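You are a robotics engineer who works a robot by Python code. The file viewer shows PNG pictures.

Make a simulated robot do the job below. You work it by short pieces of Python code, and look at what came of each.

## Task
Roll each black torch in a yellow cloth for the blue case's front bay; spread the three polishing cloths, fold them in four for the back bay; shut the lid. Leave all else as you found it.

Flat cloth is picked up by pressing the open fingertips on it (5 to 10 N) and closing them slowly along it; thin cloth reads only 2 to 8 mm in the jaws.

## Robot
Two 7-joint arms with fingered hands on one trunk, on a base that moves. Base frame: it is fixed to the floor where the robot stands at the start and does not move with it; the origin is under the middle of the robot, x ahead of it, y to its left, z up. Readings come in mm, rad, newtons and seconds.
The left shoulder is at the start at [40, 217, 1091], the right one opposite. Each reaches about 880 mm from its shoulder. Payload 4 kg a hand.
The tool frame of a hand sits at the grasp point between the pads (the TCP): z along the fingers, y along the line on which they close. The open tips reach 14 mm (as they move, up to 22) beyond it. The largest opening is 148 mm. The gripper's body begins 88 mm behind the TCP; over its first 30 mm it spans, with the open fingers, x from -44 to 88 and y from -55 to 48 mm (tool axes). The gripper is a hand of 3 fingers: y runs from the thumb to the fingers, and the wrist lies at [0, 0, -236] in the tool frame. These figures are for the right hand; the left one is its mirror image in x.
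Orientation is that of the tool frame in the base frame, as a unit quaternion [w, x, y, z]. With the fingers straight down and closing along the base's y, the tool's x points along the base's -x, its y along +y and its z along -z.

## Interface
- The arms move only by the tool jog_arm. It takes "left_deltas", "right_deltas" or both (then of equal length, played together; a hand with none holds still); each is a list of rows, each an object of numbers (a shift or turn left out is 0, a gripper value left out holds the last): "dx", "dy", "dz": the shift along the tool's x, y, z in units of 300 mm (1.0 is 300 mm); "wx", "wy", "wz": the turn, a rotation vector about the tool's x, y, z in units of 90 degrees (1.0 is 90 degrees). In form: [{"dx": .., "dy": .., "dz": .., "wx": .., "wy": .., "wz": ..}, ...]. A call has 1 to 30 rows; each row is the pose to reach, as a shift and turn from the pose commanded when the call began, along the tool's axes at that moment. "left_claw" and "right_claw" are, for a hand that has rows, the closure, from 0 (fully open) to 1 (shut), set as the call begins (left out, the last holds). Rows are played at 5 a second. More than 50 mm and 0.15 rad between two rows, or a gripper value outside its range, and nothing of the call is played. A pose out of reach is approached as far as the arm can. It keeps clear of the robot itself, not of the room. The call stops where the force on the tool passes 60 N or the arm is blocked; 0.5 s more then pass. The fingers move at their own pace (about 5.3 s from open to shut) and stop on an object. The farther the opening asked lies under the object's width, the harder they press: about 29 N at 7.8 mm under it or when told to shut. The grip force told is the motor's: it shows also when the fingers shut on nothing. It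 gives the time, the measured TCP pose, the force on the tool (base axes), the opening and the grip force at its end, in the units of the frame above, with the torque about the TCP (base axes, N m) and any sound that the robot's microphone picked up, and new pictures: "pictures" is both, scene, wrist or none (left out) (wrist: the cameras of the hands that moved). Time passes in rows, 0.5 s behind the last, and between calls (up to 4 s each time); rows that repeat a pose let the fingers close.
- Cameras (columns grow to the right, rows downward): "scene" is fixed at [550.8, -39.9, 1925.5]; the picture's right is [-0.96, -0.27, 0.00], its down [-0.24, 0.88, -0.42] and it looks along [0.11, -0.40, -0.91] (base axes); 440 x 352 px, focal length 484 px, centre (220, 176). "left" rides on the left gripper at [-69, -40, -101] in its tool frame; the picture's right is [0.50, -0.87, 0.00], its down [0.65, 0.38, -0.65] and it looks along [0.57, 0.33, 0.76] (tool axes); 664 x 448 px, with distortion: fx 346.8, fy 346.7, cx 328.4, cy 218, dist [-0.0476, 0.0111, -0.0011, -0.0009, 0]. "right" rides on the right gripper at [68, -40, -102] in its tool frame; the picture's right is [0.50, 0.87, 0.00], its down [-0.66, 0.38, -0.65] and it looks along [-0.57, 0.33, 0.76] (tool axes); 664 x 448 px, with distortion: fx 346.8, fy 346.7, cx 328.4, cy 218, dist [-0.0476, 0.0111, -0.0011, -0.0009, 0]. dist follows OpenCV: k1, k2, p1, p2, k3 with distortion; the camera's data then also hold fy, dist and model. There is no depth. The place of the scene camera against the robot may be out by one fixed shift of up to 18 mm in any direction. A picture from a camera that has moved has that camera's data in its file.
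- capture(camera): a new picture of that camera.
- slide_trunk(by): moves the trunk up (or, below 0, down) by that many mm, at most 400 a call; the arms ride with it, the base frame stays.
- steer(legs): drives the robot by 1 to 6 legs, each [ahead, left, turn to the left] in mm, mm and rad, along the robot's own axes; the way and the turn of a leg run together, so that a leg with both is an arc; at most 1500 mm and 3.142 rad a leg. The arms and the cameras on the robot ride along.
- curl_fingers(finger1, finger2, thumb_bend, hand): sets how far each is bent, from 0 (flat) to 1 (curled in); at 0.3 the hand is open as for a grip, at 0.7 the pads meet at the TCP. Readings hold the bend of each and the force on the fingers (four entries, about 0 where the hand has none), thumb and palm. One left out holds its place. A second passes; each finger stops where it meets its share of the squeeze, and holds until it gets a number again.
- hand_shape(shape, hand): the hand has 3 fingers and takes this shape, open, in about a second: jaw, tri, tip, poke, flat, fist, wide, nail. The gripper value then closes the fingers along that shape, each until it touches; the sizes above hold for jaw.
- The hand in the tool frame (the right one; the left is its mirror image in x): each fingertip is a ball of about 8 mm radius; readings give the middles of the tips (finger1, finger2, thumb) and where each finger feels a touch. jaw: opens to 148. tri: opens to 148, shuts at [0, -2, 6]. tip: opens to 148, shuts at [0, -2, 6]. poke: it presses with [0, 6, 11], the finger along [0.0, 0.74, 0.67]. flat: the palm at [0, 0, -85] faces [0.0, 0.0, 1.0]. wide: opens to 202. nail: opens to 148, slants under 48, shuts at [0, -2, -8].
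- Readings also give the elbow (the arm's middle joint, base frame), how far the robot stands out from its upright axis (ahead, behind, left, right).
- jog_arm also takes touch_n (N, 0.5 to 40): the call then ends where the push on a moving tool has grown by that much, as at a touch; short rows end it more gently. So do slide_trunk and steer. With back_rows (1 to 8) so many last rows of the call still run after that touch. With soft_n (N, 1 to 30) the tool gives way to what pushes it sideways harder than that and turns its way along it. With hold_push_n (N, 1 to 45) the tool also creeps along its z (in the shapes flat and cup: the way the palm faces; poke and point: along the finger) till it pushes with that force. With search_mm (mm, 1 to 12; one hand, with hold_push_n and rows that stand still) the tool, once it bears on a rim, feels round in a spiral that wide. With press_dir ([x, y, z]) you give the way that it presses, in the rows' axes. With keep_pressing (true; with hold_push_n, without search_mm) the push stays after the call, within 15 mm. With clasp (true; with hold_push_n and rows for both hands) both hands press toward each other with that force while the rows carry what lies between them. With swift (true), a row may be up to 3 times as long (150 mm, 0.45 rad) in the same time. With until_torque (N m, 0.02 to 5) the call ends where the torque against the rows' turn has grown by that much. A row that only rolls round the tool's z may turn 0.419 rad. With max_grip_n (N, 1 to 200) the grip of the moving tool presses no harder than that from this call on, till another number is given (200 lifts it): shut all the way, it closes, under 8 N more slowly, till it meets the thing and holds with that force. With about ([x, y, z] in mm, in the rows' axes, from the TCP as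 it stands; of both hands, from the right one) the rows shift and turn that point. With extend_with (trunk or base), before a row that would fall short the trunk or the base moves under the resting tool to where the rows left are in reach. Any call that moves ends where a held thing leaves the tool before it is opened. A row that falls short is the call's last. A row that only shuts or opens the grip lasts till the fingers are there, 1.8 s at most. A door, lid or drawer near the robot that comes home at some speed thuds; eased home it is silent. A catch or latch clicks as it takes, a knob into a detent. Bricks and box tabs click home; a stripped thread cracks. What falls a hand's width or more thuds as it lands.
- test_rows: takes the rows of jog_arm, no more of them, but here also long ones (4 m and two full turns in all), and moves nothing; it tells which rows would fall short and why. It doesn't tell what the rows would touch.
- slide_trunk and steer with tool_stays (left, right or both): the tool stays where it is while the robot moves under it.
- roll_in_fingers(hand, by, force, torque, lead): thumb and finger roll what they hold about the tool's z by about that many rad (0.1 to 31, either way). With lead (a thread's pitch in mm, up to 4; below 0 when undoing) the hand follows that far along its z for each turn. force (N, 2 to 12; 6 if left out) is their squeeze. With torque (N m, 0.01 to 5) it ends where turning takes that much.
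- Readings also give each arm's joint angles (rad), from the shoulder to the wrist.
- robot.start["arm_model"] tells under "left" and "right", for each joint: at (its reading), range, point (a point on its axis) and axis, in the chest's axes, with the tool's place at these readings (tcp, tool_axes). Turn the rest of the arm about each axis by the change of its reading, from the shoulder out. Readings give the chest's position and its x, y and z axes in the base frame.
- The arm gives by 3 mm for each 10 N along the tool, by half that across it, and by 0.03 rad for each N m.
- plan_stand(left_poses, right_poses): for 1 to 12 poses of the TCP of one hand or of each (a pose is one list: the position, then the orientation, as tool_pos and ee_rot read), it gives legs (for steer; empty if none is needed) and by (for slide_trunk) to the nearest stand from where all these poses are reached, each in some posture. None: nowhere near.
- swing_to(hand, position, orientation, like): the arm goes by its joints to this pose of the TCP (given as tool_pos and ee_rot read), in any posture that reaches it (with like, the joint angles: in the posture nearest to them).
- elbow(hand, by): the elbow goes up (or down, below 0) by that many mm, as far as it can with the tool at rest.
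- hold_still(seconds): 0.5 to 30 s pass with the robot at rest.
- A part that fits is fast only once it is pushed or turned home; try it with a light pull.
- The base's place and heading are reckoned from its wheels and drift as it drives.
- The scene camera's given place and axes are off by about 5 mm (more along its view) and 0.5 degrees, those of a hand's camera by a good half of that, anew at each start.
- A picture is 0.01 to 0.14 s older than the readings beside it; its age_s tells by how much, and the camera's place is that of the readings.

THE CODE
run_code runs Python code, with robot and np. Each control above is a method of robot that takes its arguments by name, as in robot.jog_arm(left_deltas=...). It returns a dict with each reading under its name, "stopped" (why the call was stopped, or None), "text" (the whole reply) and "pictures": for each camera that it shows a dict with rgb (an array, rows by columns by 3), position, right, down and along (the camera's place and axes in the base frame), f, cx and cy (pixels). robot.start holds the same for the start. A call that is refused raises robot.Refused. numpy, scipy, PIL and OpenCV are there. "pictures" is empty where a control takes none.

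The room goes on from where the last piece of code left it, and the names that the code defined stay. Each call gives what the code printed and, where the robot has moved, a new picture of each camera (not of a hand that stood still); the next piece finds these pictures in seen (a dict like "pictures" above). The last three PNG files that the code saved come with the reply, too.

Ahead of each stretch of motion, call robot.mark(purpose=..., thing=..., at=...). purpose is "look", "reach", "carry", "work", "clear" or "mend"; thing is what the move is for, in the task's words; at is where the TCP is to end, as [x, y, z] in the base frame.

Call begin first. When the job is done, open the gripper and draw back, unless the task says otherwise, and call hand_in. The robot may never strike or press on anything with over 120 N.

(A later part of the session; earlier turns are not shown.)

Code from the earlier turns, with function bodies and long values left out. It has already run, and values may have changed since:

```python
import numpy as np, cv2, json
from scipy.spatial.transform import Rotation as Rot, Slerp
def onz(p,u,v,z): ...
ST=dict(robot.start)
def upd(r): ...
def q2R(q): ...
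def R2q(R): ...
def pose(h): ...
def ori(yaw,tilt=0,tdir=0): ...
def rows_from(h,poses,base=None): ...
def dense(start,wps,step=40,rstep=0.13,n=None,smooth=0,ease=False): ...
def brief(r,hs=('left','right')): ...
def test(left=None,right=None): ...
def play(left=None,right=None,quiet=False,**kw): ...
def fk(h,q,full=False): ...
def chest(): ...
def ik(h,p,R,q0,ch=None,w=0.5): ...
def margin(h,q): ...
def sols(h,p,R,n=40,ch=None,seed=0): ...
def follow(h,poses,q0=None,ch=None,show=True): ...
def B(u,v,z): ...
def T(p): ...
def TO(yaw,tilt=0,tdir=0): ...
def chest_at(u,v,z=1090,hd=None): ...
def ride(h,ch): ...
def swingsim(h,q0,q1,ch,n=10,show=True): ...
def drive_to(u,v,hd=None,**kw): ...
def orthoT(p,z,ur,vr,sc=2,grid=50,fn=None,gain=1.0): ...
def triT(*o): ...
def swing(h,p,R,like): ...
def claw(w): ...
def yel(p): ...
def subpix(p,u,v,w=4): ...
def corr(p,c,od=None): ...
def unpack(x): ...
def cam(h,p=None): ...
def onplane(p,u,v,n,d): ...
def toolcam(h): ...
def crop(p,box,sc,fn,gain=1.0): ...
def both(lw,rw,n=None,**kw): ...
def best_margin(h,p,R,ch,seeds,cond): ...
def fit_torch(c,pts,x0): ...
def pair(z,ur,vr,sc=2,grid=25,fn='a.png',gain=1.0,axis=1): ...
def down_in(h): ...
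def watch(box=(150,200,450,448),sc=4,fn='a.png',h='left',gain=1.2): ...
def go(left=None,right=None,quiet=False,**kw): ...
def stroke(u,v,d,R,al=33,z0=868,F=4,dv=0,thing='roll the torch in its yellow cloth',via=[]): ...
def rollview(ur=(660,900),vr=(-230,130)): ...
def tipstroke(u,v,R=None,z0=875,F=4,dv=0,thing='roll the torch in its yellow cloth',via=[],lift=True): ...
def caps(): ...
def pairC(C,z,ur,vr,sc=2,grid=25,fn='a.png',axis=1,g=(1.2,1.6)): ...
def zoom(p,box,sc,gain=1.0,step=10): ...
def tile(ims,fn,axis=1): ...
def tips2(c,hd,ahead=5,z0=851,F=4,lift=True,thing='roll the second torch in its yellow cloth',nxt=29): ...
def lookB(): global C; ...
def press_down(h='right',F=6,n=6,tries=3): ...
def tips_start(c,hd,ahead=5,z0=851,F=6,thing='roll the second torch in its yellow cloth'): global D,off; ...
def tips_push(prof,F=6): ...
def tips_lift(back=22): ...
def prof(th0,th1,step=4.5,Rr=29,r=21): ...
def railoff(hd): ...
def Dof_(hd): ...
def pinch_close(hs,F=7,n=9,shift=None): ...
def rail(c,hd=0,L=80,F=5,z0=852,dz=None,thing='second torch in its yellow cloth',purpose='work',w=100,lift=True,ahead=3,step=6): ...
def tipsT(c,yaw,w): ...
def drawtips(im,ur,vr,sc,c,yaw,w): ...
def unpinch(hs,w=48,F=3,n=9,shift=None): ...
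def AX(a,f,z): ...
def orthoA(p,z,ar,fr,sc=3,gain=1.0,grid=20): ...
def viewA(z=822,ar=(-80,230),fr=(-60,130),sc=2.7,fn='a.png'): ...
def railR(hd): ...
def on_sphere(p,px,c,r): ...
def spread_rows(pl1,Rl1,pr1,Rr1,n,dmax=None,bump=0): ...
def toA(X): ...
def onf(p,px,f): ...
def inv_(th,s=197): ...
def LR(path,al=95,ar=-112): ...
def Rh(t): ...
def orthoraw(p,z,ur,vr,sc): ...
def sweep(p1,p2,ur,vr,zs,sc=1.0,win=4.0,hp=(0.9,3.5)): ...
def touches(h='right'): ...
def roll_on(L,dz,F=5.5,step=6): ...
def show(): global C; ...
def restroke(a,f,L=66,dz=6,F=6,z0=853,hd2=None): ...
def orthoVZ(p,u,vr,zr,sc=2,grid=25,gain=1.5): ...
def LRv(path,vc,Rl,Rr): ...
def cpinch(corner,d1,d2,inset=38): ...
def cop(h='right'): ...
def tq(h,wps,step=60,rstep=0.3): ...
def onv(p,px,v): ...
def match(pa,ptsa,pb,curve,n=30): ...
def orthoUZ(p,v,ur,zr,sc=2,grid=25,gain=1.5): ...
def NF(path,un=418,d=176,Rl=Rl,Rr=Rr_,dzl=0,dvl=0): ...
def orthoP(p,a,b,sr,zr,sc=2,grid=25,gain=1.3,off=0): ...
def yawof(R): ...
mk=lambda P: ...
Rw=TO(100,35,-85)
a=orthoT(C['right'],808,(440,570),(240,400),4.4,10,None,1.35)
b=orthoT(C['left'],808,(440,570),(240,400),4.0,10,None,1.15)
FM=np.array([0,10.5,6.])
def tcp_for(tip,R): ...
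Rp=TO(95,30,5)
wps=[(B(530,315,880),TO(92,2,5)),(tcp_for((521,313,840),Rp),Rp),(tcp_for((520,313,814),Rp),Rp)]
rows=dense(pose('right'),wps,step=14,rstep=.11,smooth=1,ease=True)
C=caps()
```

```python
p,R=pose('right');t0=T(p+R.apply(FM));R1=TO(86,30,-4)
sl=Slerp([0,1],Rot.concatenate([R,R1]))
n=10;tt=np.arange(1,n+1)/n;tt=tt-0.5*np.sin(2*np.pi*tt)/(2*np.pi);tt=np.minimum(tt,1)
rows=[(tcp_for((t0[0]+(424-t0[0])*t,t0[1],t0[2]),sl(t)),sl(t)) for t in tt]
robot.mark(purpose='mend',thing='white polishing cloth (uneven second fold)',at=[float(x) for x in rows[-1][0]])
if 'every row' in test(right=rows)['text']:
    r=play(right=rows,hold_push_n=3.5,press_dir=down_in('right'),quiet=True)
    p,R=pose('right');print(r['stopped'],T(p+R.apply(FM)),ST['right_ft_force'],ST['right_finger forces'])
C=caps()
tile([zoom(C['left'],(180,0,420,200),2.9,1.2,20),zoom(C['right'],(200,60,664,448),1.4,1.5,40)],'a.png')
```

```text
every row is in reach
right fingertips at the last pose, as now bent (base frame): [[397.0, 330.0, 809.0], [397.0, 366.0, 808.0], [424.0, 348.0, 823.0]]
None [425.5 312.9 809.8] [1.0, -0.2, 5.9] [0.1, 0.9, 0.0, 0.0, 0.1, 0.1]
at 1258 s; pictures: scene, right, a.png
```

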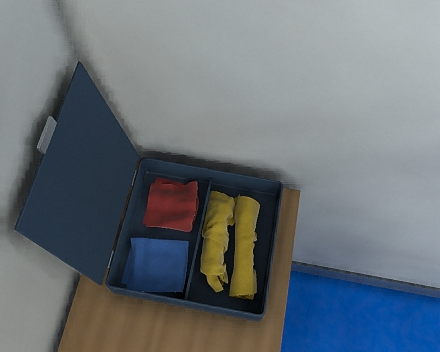

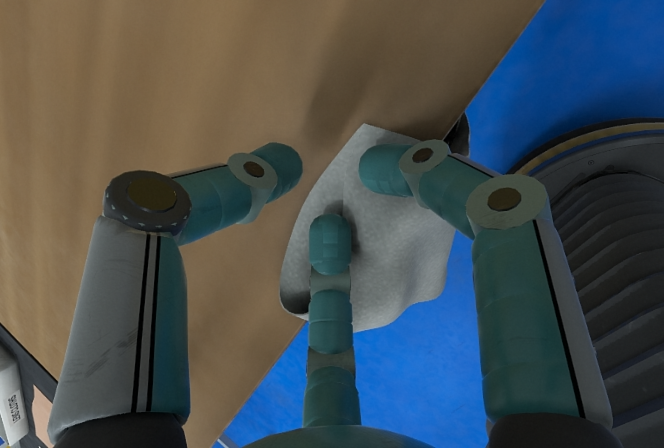

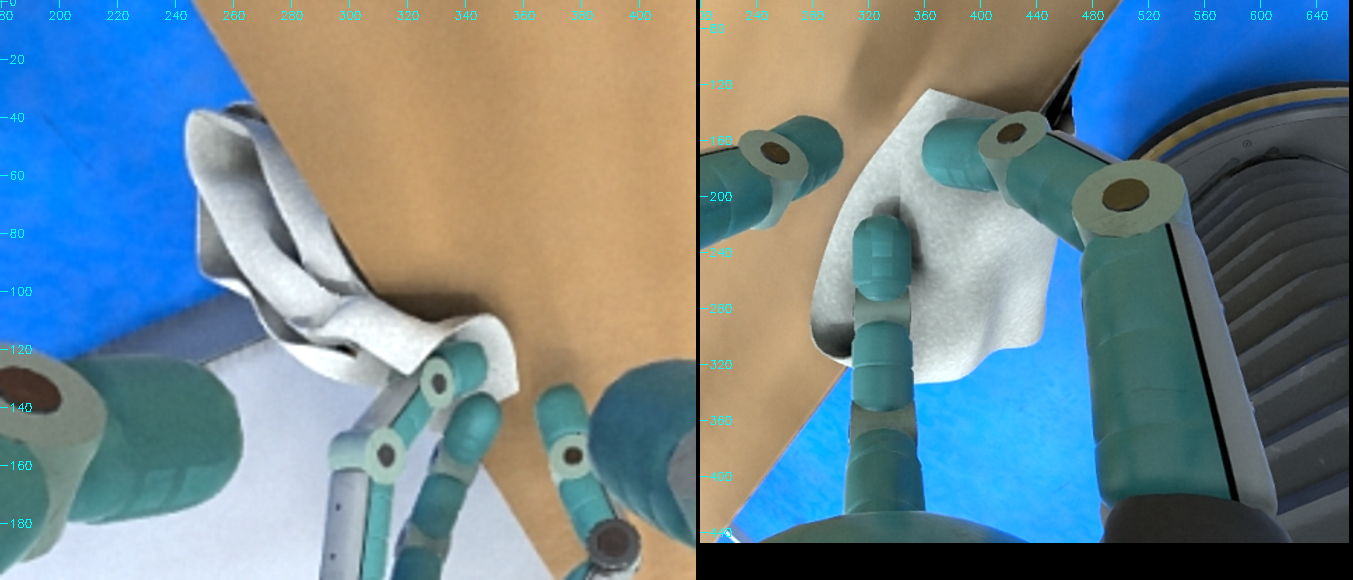

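```python
tile([orthoUZ(C['left'],365,(340,480),(680,860),4,10,1.25),zoom(C['left'],(230,20,370,150),5,1.2,10)],'a.png')
tile([zoom(C['right'],(260,100,500,350),3,1.9,20)],'b.png')
```

```text
at 1258 s; pictures: a.png, b.png
```

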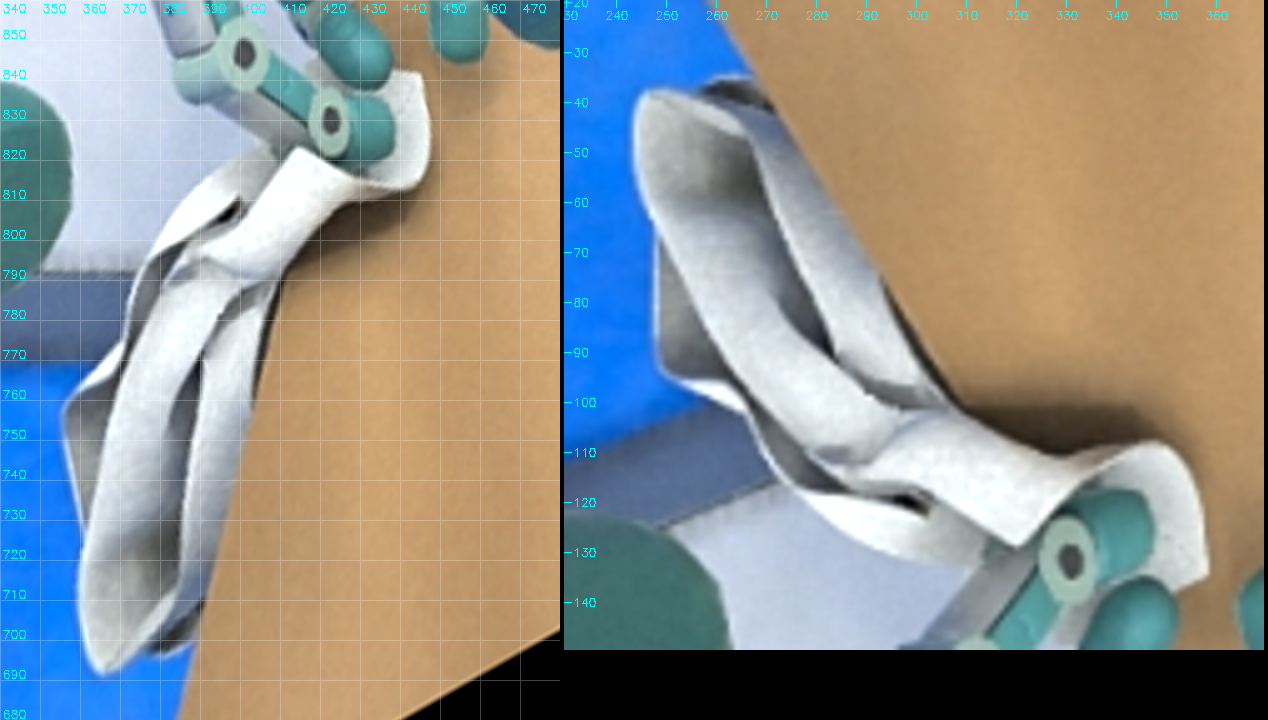

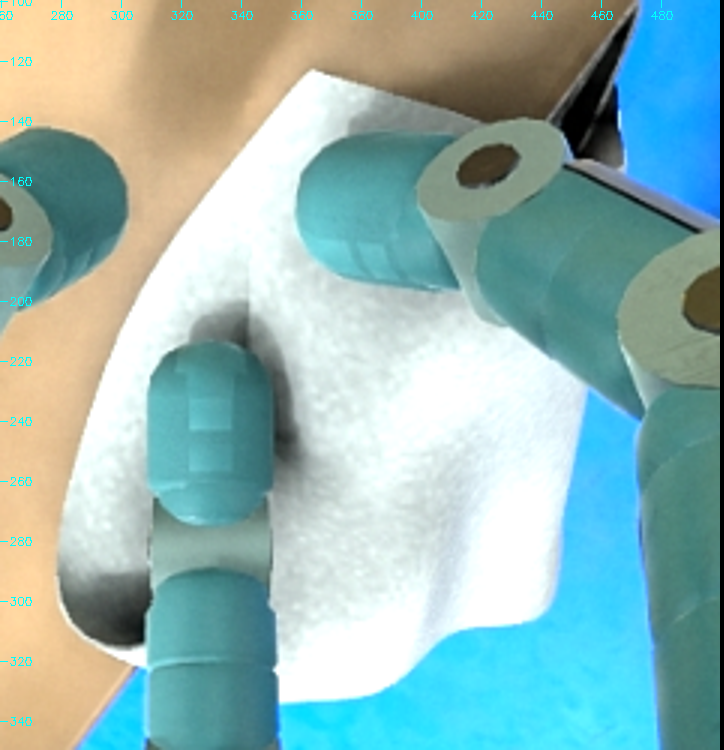

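```python
Rk=TO(100,68,-80)
THm=np.array([0,-53,6.])
def tcpk(tip,R=Rk): return B(*tip)-R.apply(THm)
print(np.round([T(Rk.apply(e)) for e in np.eye(3)],2).tolist())
for tip in[(376,410,750),(376,325,720),(376,325,675)]:
    p=tcpk(tip);print('tcp',np.round(T(p)),'cam',np.round(T(p+Rk.apply([-69,-40,-101]))),'wrist',np.round(T(p+Rk.apply([0,0,-236]))),'f',[np.round(T(p+Rk.apply([s*46,26,6]))).tolist() for s in(1,-1)])
wps=[(B(350,500,915),TO(100,42,-84)),(B(318,450,830),TO(100,58,-82)),(tcpk((376,410,750)),Rk)]
print(tq('left',wps+[(tcpk((376,325,720)),Rk),(tcpk((376,325,675)),Rk)],step=40))
```

```text
[[0.07, -0.37, 0.93], [-0.98, -0.17, -0.0], [0.16, -0.91, -0.37]]
tcp [323. 406. 752.] cam [341. 531. 726.] wrist [285. 622. 841.] f [[301.0, 379.0, 793.0], [295.0, 413.0, 707.0]]
tcp [323. 321. 722.] cam [341. 446. 696.] wrist [285. 537. 811.] f [[301.0, 294.0, 763.0], [295.0, 328.0, 677.0]]
tcp [323. 321. 677.] cam [341. 446. 651.] wrist [285. 537. 766.] f [[301.0, 294.0, 718.0], [295.0, 328.0, 632.0]]
every row is in reach
at 1262 s; pictures: scene
```

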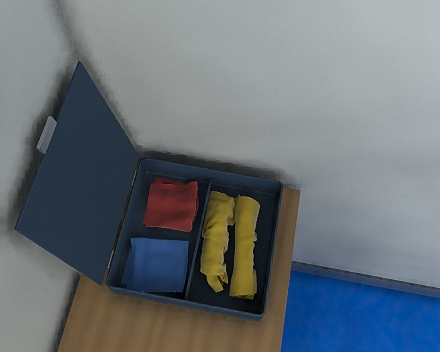

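```python
rows=dense(pose('left'),wps,step=24,rstep=.11,smooth=1,ease=True)
robot.mark(purpose='mend',thing='white polishing cloth (open the uneven fold)',at=[float(x) for x in tcpk((376,325,675))])
if 'every row' in test(left=rows)['text']:
    r=go(left=rows,left_claw=claw(90))
print(ST['left_fingertips'],ST['right_ft_force'])
Cp=C;C=caps()
tile([orthoUZ(C['left'],365,(320,460),(660,840),4,10,1.4),np.clip(C['left']['rgb']*1.4,0,255).astype(np.uint8)],'a.png')
```

```text
every row is in reach
left fingertips at the last pose, as now bent (base frame): [[271.0, 434.0, 723.0], [276.0, 412.0, 777.0], [321.0, 435.0, 750.0]]
t 1265.6 stopped None
left pos [287.2 432.  751.7] z [0.24, -0.89, -0.38] y [-0.96, -0.26, -0.0] F [-1.2, -1.3, 0.3] w 88.7 gf 0.0 ff [0.0, 0.0, 0.0, 0.1, 0.1, 0.0] q [0.396, 0.716, -1.253, 1.864, -1.621, 0.34, 0.401] elb [79.0, 861.0, 931.0]
  > left joints allow a turn about the tool's z of: [3.316, -2.618]
[[-46.2, 25.7, 5.8], [45.8, 25.7, 5.9], [-0.3, -52.7, 6.5]] [-1.2, -1.1, 6.0]
at 1266 s; pictures: scene, left, a.png
```

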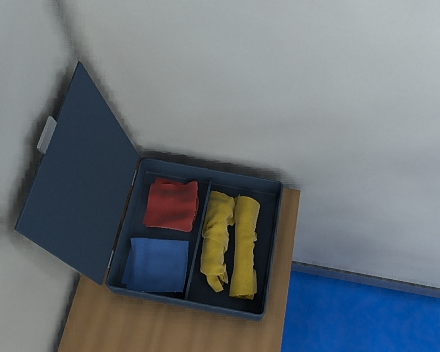

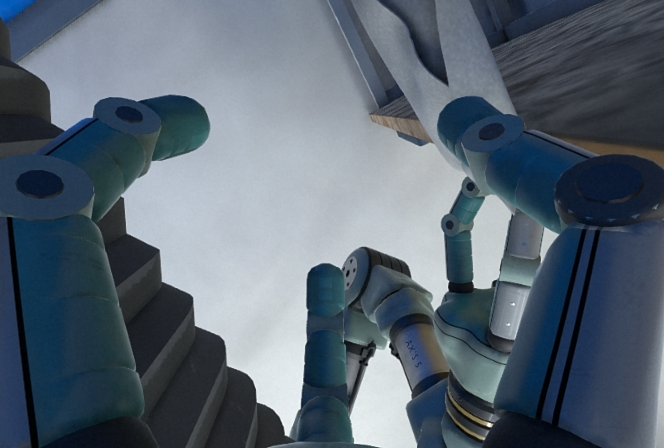

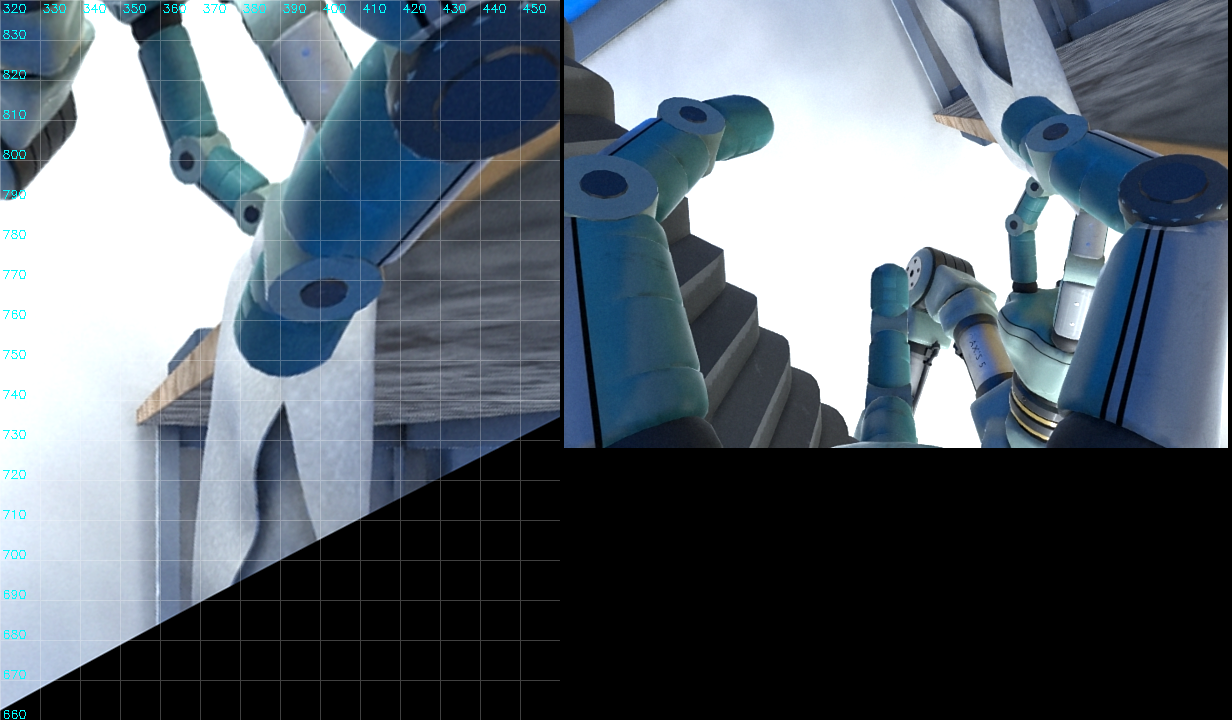

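```python
print('apex',triT((Cp['left'],283,90),(C['left'],448,84)))
print('flap inner hem');match(C['left'],[(440,78),(425,66),(416,52),(412,35),(402,18),(388,3)],Cp['left'],[(283,92),(276,85),(268,74),(262,62),(256,60),(248,60),(245,50),(245,40)])
print('lower hem');match(C['left'],[(447,70),(445,50),(443,25),(441,3)],Cp['left'],[(283,90),(281,80),(274,66),(269,55),(265,45),(256,41),(248,38)])
tile([zoom(C['left'],(310,0,530,150),4,1.6,20)],'a.png')
```

```text
apex (array([390.8, 340.9, 744.6]), [8.5, 8.5])
flap inner hem
(440, 78) [245.0, 40.0] [377.0, 403.0, 733.0] [0.9, 0.9]
(425, 66) [245.0, 40.0] [376.0, 397.0, 728.0] [1.0, 1.0]
(416, 52) [245.0, 40.0] [375.0, 393.0, 722.0] [2.0, 2.0]
(412, 35) [245.0, 40.0] [375.0, 390.0, 717.0] [3.8, 3.8]
(402, 18) [245.0, 40.0] [374.0, 385.0, 711.0] [5.2, 5.2]
(388, 3) [245.0, 40.0] [373.0, 379.0, 703.0] [6.1, 6.1]
lower hem
(447, 70) [255.0, 41.0] [383.0, 396.0, 732.0] [0.0, 0.0]
(445, 50) [264.0, 45.0] [388.0, 382.0, 726.0] [1.4, 1.4]
(443, 25) [264.0, 45.0] [390.0, 378.0, 719.0] [4.7, 4.7]
(441, 3) [265.0, 45.0] [391.0, 374.0, 713.0] [7.6, 7.6]
at 1266 s; pictures: a.png
```

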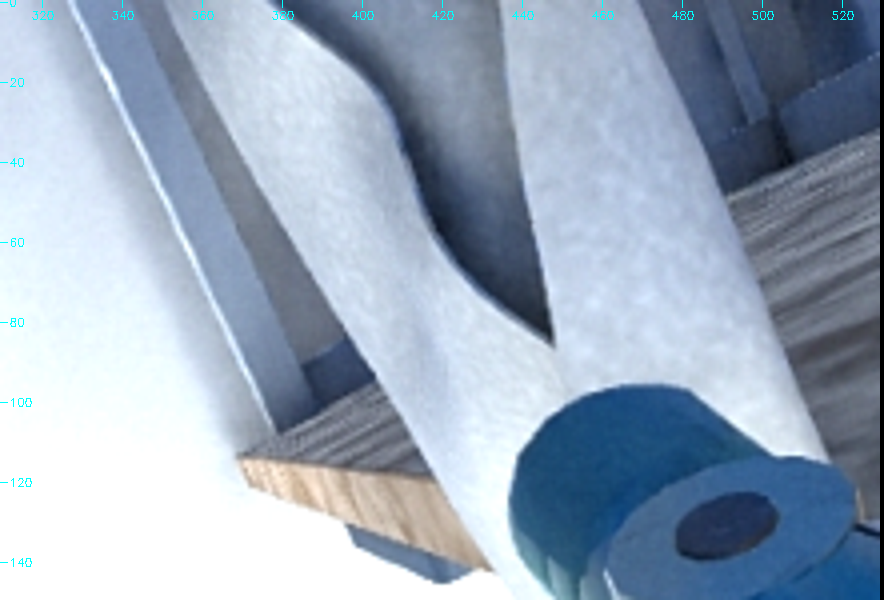

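```python
C2=caps()
tile([zoom(C['left'],(310,0,600,260),2.3,1.6,20),zoom(C2['left'],(310,0,600,260),2.3,1.6,20)],'a.png')
tile([zoom(Cp['right'],(260,100,500,350),2.6,1.7,20),zoom(C2['right'],(260,100,500,350),2.6,1.7,20)],'b.png')
```

```text
at 1266 s; pictures: a.png, b.png
```

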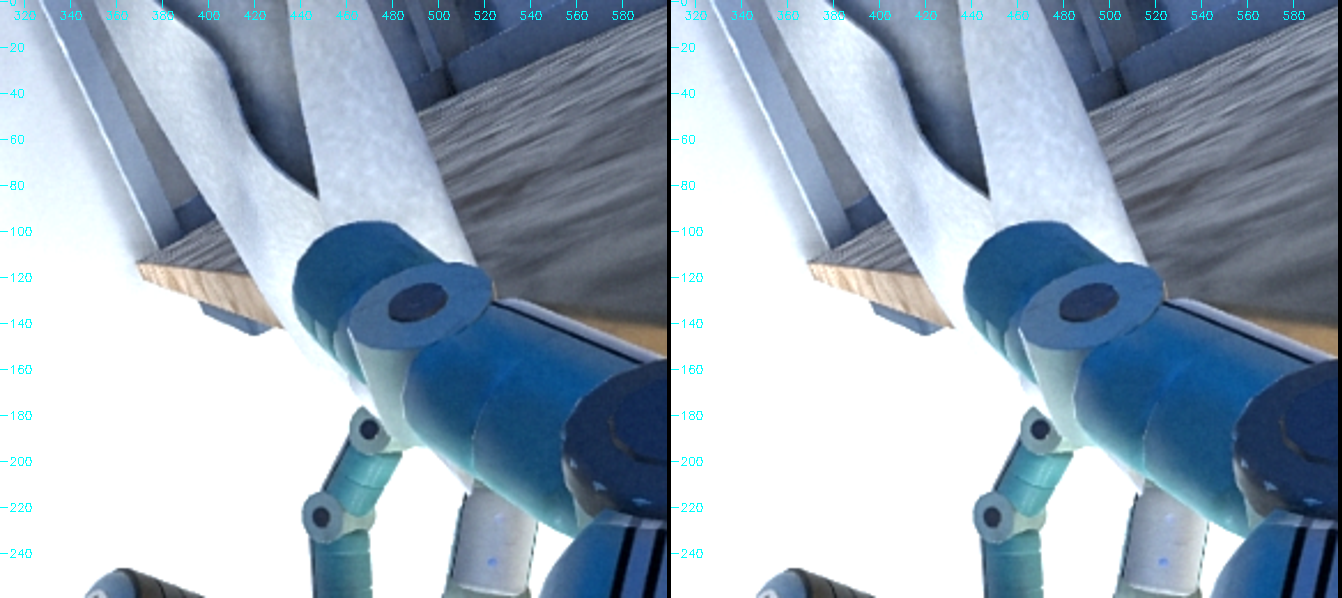

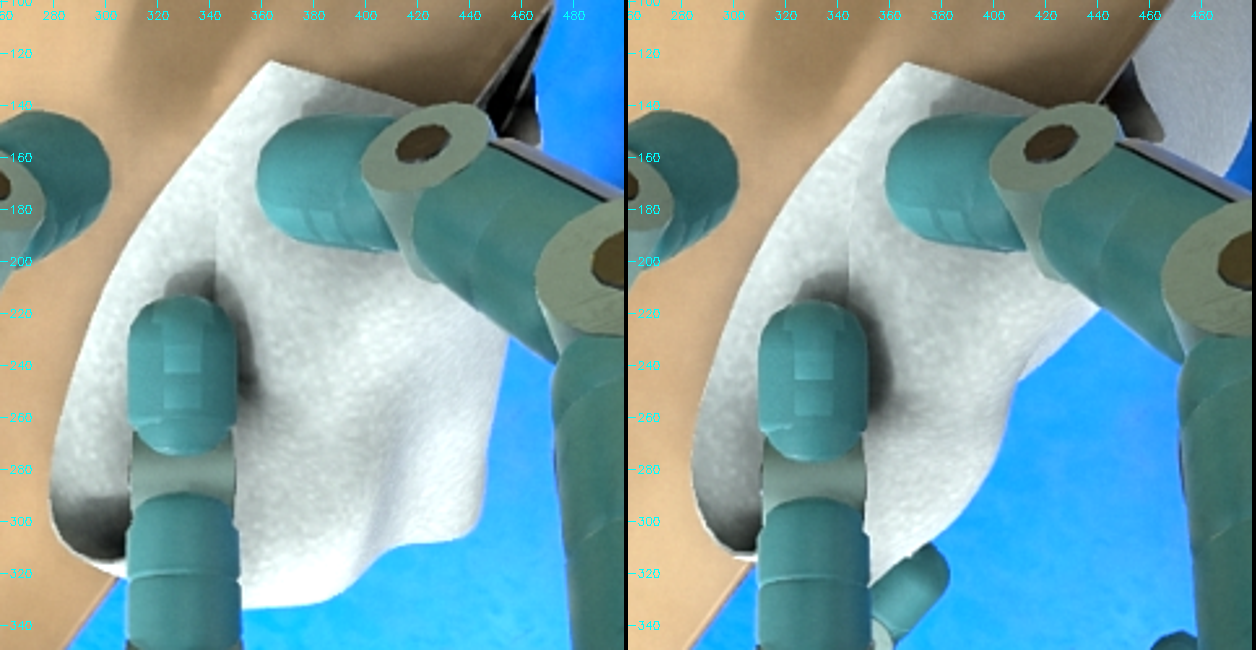

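```python
C=C2
tile([np.clip(C['right']['rgb']*1.6,0,255).astype(np.uint8),zoom(C['right'],(420,0,600,200),3,1.9,20)],'a.png')
print(T(C['right']['position']))
```

```text
[409.6 244.7 930.4]
at 1266 s; pictures: a.png
```

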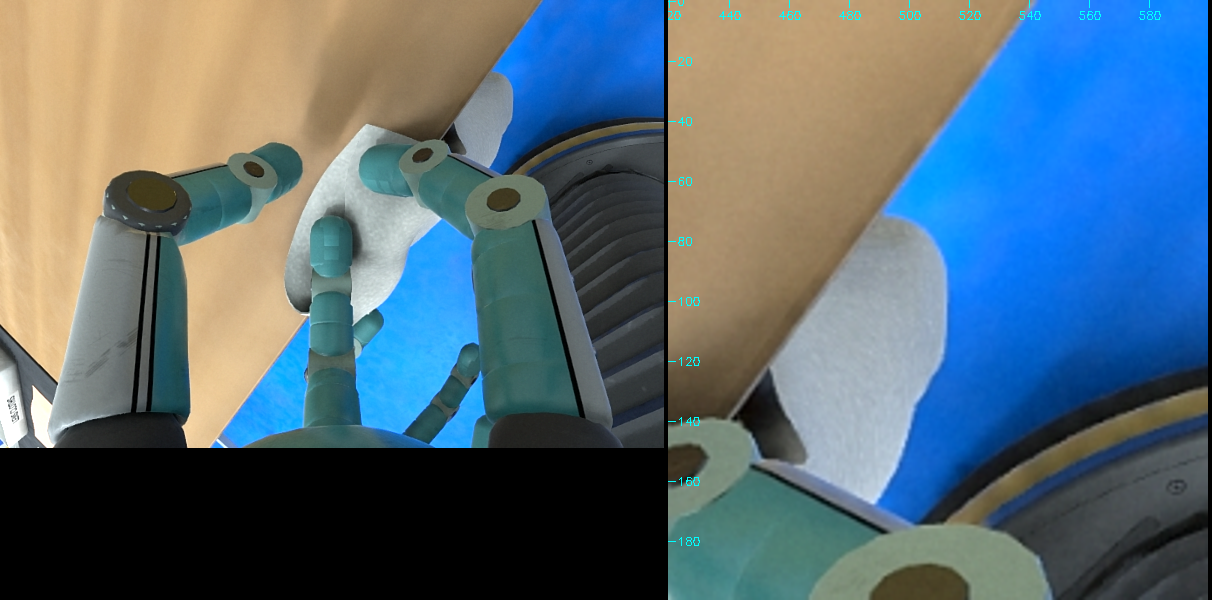

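```python
for px in[(494,72),(511,90),(510,120),(490,165),(454,125),(465,152),(408,246),(435,220)]:
    print(px,[np.round(T(onz(C['right'],*px,z))).tolist() for z in(690,640,595)])
```

```text
(494, 72) [[413.0, 251.0, 690.0], [413.0, 252.0, 640.0], [414.0, 253.0, 595.0]]
(511, 90) [[398.0, 254.0, 690.0], [396.0, 255.0, 640.0], [394.0, 257.0, 595.0]]
(510, 120) [[387.0, 267.0, 690.0], [383.0, 272.0, 640.0], [379.0, 276.0, 595.0]]
(490, 165) [[379.0, 296.0, 690.0], [372.0, 306.0, 640.0], [366.0, 316.0, 595.0]]
(454, 125) [[413.0, 288.0, 690.0], [413.0, 297.0, 640.0], [414.0, 305.0, 595.0]]
(465, 152) [[396.0, 298.0, 690.0], [393.0, 309.0, 640.0], [391.0, 319.0, 595.0]]
(408, 246) [[384.0, 380.0, 690.0], [379.0, 408.0, 640.0], [374.0, 434.0, 595.0]]
(435, 220) [[382.0, 349.0, 690.0], [376.0, 371.0, 640.0], [371.0, 391.0, 595.0]]
at 1266 s; pictures: none, as the robot has not moved
```

```python
rows=dense(pose('left'),[(B(322,450,772),TO(100,54,-81)),(B(325,490,800),TO(100,40,-83))],step=22,rstep=.1,smooth=1,ease=True)
robot.mark(purpose='clear',thing='white polishing cloth',at=[float(x) for x in rows[-1][0]])
if 'every row' in test(left=rows)['text']:
    r=go(left=rows,left_claw=claw(70))
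C=caps()
tile([orthoUZ(C['left'],350,(320,500),(560,840),2.6,20,1.4),np.clip(C['left']['rgb']*1.4,0,255).astype(np.uint8)],'a.png')
```

```text
every row is in reach
left fingertips at the last pose, as now bent (base frame): [[249.0, 540.0, 767.0], [268.0, 472.0, 826.0], [335.0, 525.0, 794.0]]
t 1268.0 stopped None
left pos [282.8 514.7 799.7] z [0.13, -0.63, -0.77] y [-0.97, -0.24, 0.04] F [-1.1, -0.6, -0.3] w 69.4 gf 0.0 ff [0.0, 0.0, 0.0, 0.0, 0.0, 0.1] q [0.668, 0.873, -1.262, 2.21, -2.365, 1.03, 1.082] elb [119.0, 909.0, 1003.0]
  > left joints allow a turn about the tool's z of: [5.236, -2.793]
at 1268 s; pictures: scene, left, a.png
```

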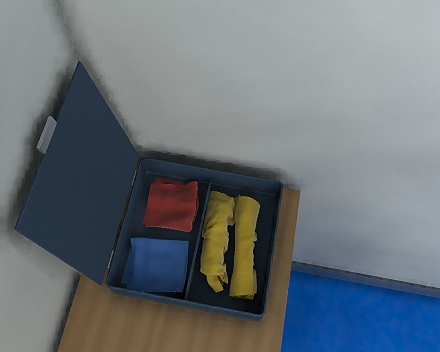

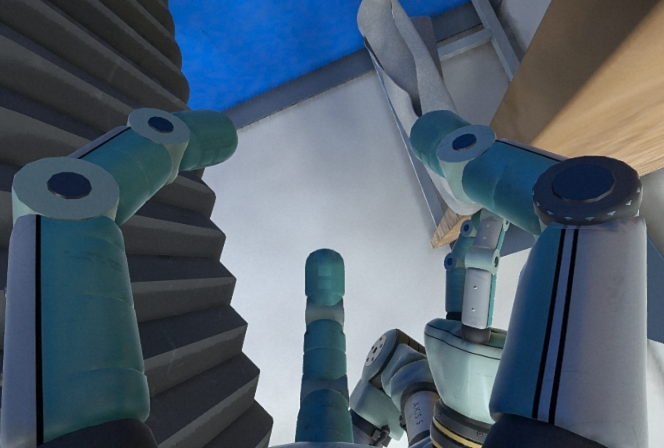

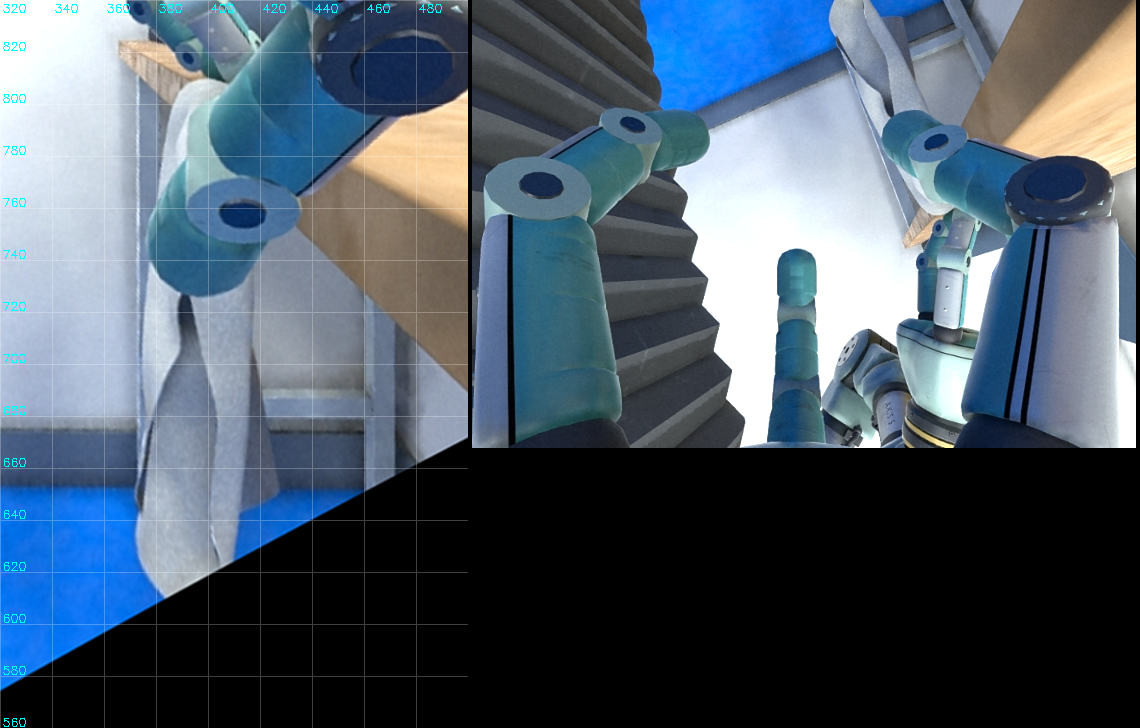

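```python
rows=dense(pose('left'),[(B(330,500,860),TO(100,37,-84)),(B(380,515,925),Rw),(B(425,520,945),Rw)],step=28,smooth=1,ease=True)
if 'every row' in test(left=rows)['text']:
    r=go(left=rows,left_claw=claw(100),quiet=True)
p,R=pose('right');t0=T(p+R.apply(FM));print(t0,ST['right_ft_force'])
n=14;tt=np.arange(1,n+1)/n;tt=np.minimum(tt-0.5*np.sin(2*np.pi*tt)/(2*np.pi),1)
rows=[(tcp_for((t0[0]+(598-t0[0])*t,t0[1]+6*t,t0[2]),R),R) for t in tt]
robot.mark(purpose='mend',thing='white polishing cloth (lay the strip out again)',at=[float(x) for x in rows[-1][0]])
if 'every row' in test(right=rows)['text']:
    r=play(right=rows,hold_push_n=4,press_dir=down_in('right'),quiet=True)
    p,R=pose('right');print(r['stopped'],T(p+R.apply(FM)),ST['right_ft_force'],ST['right_finger forces'])
C=caps()
pairC(C,806,(340,670),(170,470),2.1,25,'a.png',g=(1.1,1.4))
```

```text
every row is in reach
left fingertips at the last pose, as now bent (base frame): [[351.0, 576.0, 921.0], [368.0, 519.0, 963.0], [422.0, 563.0, 939.0]]
[424.3 313.1 809.8] [0.4, -0.9, 5.4]
every row is in reach
right fingertips at the last pose, as now bent (base frame): [[570.0, 351.0, 807.0], [568.0, 388.0, 807.0], [596.0, 369.0, 823.0]]
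None [597.  319.1 809.4] [-1.8, -0.5, 3.3] [0.0, 0.0, 0.0, 0.0, 0.0, 0.1]
at 1273 s; pictures: scene, right, left, a.png
```

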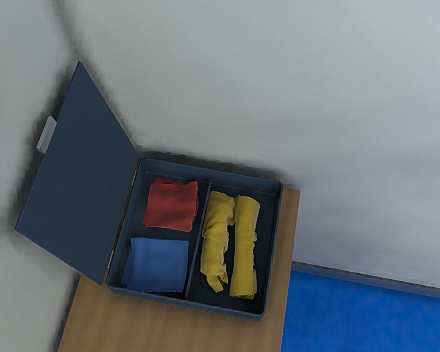

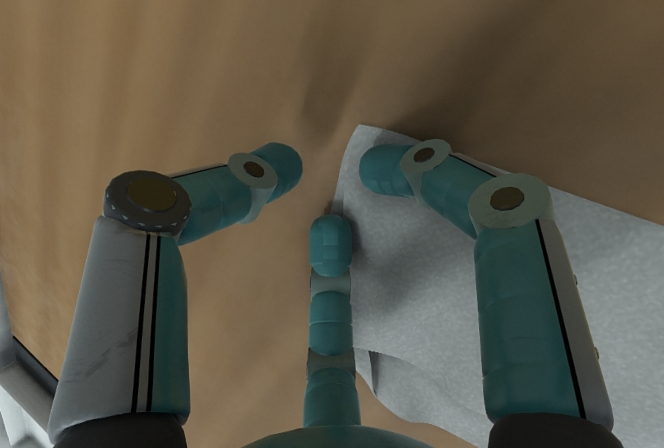

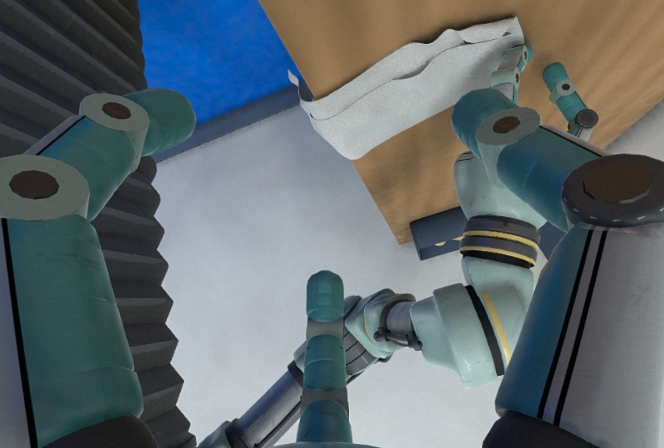

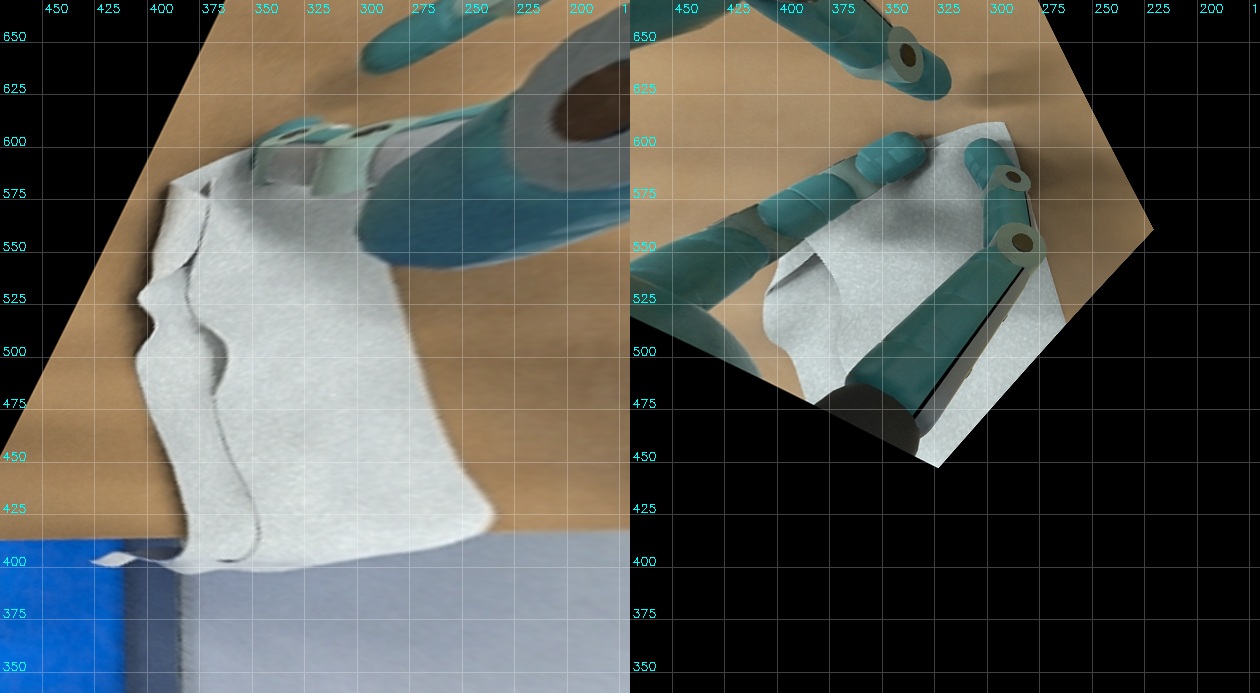

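```python
p,R=pose('right');t0=T(p+R.apply(FM));R1=TO(72,30,-14)
sl=Slerp([0,1],Rot.concatenate([R,R1]))
rows=[(tcp_for((t0[0]+14*t,t0[1]-22*t,t0[2]),sl(t)),sl(t)) for t in(.15,.42,.7,.9,1)]
if 'every row' in test(right=rows)['text']:
    r=play(right=rows,hold_push_n=4,press_dir=down_in('right'),quiet=True)
    p,R=pose('right');print(r['stopped'],T(p+R.apply(FM)),ST['right_ft_force'],ST['right_finger forces'])
C=caps()
pairC(C,806,(340,670),(170,470),2.1,25,'a.png',g=(1.1,1.4))
tile([orthoUZ(C['left'],380,(350,640),(730,850),4,10,1.25)],'b.png')
```

```text
every row is in reach
right fingertips at the last pose, as now bent (base frame): [[581.0, 330.0, 808.0], [589.0, 366.0, 809.0], [611.0, 342.0, 824.0]]
None [611.7 298.1 809.9] [-0.7, 1.1, 4.1] [0.0, 0.1, 0.0, 0.0, 0.0, 0.1]
at 1276 s; pictures: scene, right, a.png, b.png
```

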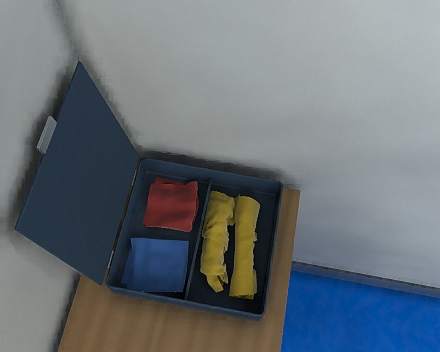

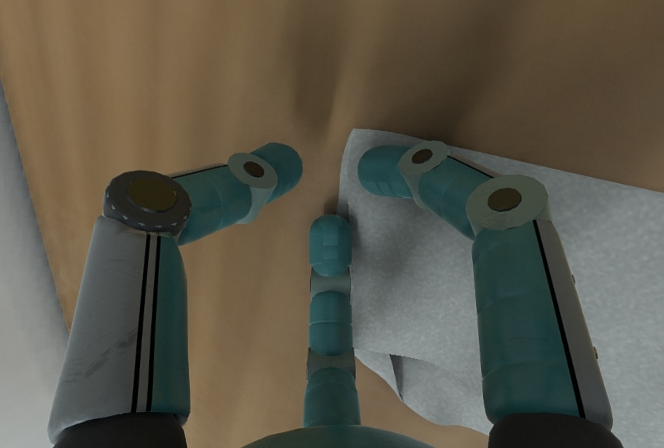

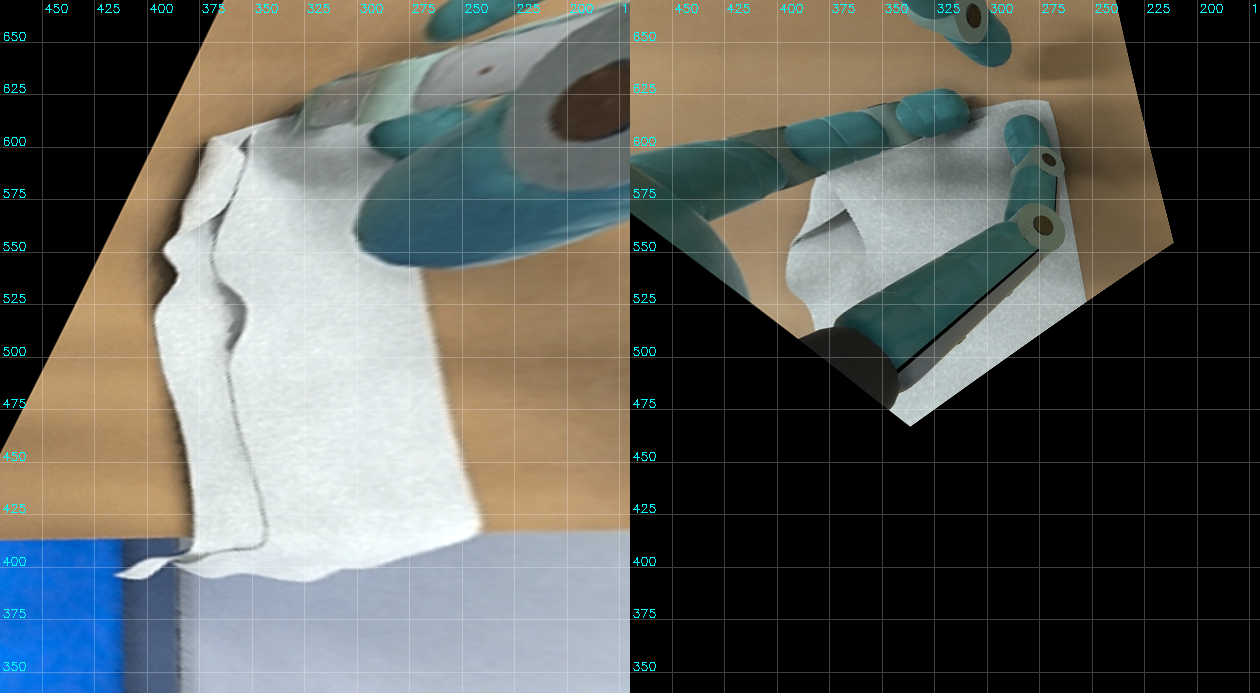

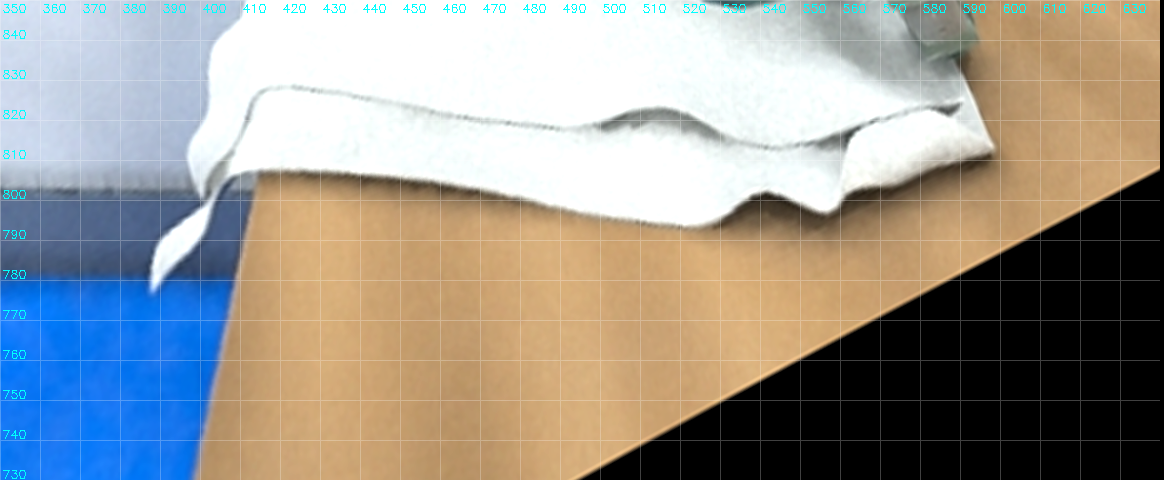

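```python
Cw=C
Rs=TO(90,47,0)
wps=[(B(385,470,915),TO(96,28,-55)),(B(355,405,865),TO(92,35,-15)),(B(350,372,815),Rs)]
rows=dense(pose('left'),wps,step=22,rstep=.11,smooth=1,ease=True)
print(tq('left',wps+[(B(352,368,765),Rs),(B(400,368,765),Rs),(B(396,368,818),Rs)],step=30))
robot.mark(purpose='mend',thing='white polishing cloth (spread it again from its bare corner)',at=[float(x) for x in B(396,368,816)])
if 'every row' in test(left=rows)['text']:
    r=go(left=rows,left_claw=claw(60))
C=caps()
tile([zoom(Cw['left'],(270,55,370,165),5,1.2,10),np.clip(C['left']['rgb']*1.3,0,255).astype(np.uint8)],'a.png')
```

```text
left hand would fall short: row 4, 5, 6, 7, 8, 9, 10, 11, 12, 13 (row 4: joint 5 at its end (1 is at the shoulder); short by 4.0 mm and 0.017 rad; another posture of the arm reaches the last pose; with extend_with the robot looks for a place from which the rows are in reach)
left hand would fall short: row 7, 8, 9, 10, 11, 12 (row 7: joint 5 at its end (1 is at the shoulder); short by 18.0 mm and 0.087 rad; another posture of the arm reaches the last pose; with extend_with the robot looks for a place from which the rows are in reach)
left fingertips at the last pose, as now bent (base frame): [[297.0, 449.0, 790.0], [305.0, 350.0, 790.0], [360.0, 404.0, 854.0]]
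at 1276 s; pictures: scene, a.png
```

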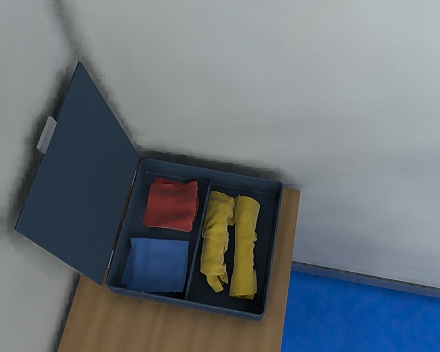

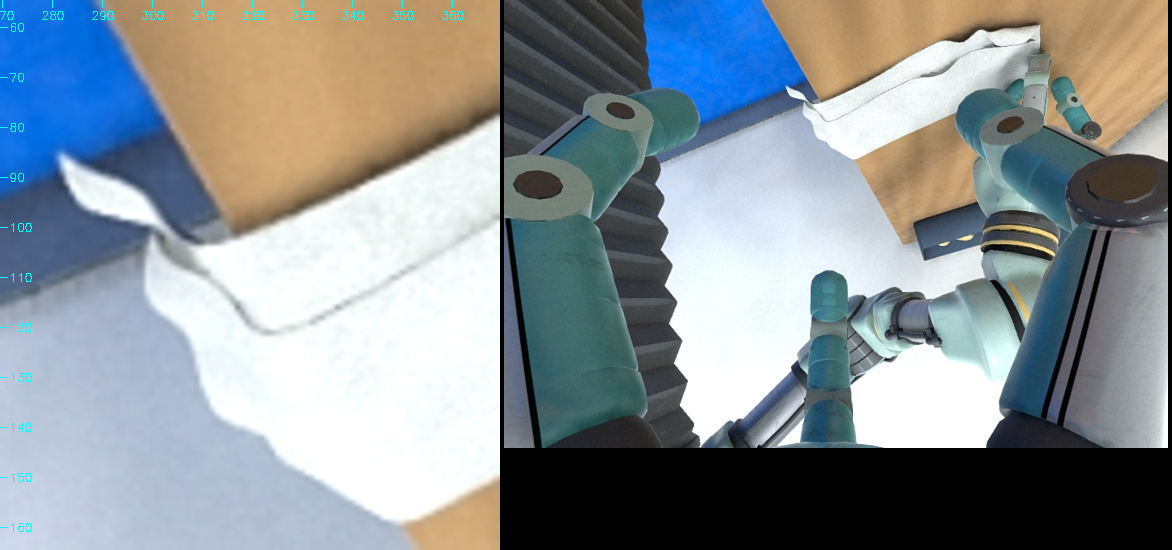

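```python
print(ST['left_joint angles'],T(ST['left_elbow']))
for az in(0,-15,-30):
    Rz=TO(90+az,47,az)
    for name,w in [('direct',[(B(370,430,890),TO(92+az,35,(-85+az)/2))]),('viaVert',[(B(385,460,900),TO(95,10,-60)),(B(365,420,860),TO(92+az,18,az+10))]),('low',[(B(350,490,900),TO(98,35,-80)),(B(340,440,815),TO(92+az,42,-60))])]:
        print(az,name,tq('left',w+[(B(352,380,800),Rz),(B(356,372,765),Rz),(B(400,368,765),Rz),(B(396,368,818),Rz)],step=30)[:150])
```

```text
[1.115, 0.859, -1.157, 2.082, -1.998, 1.4, 0.902] [ 267.7  891.5 1095. ]
0 direct left hand would fall short: row 4, 5, 6, 7, 8, 9, 10, 11, 12 (row 4: joint 5 at its end (1 is at the shoulder); short by 16.0 mm and 0.07 rad; another
0 viaVert left hand would fall short: row 7, 8, 9, 10, 11, 12 (row 7: joint 2, 5 at its end (1 is at the shoulder); short by 5.0 mm and 0.035 rad; another postu
0 low left hand would fall short: row 7, 8, 9, 10, 11, 12, 13, 14 (row 7: joint 5 at its end (1 is at the shoulder); short by 28.0 mm and 0.14 rad; another 
-15 direct left hand would fall short: row 4, 5, 6, 7, 8, 9, 10, 11, 12 (row 4: joint 5 at its end (1 is at the shoulder); short by 6.0 mm and 0.017 rad; another
-15 viaVert left hand would fall short: row 7, 8, 9, 10, 11, 12 (row 7: joint 5 at its end (1 is at the shoulder); short by 28.0 mm and 0.192 rad; another posture
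-15 low left hand would fall short: row 6, 7, 8, 9, 10, 11, 12, 13 (row 6: joint 5 at its end (1 is at the shoulder); short by 10.0 mm and 0.052 rad; another 
-30 direct left hand would fall short: row 5, 6, 7, 8, 9, 10, 11, 12 (row 5: joint 5 at its end (1 is at the shoulder); short by 22.0 mm and 0.087 rad; another p
-30 viaVert left hand would fall short: row 6, 7, 8, 9, 10, 11, 12 (row 6: joint 5 at its end (1 is at the shoulder); short by 7.0 mm and 0.052 rad; another postu
-30 low left hand would fall short: row 6, 7, 8, 9, 10, 11, 12, 13 (row 6: joint 5 at its end (1 is at the shoulder); short by 11.0 mm and 0.087 rad; another
at 1276 s; pictures: scene
```

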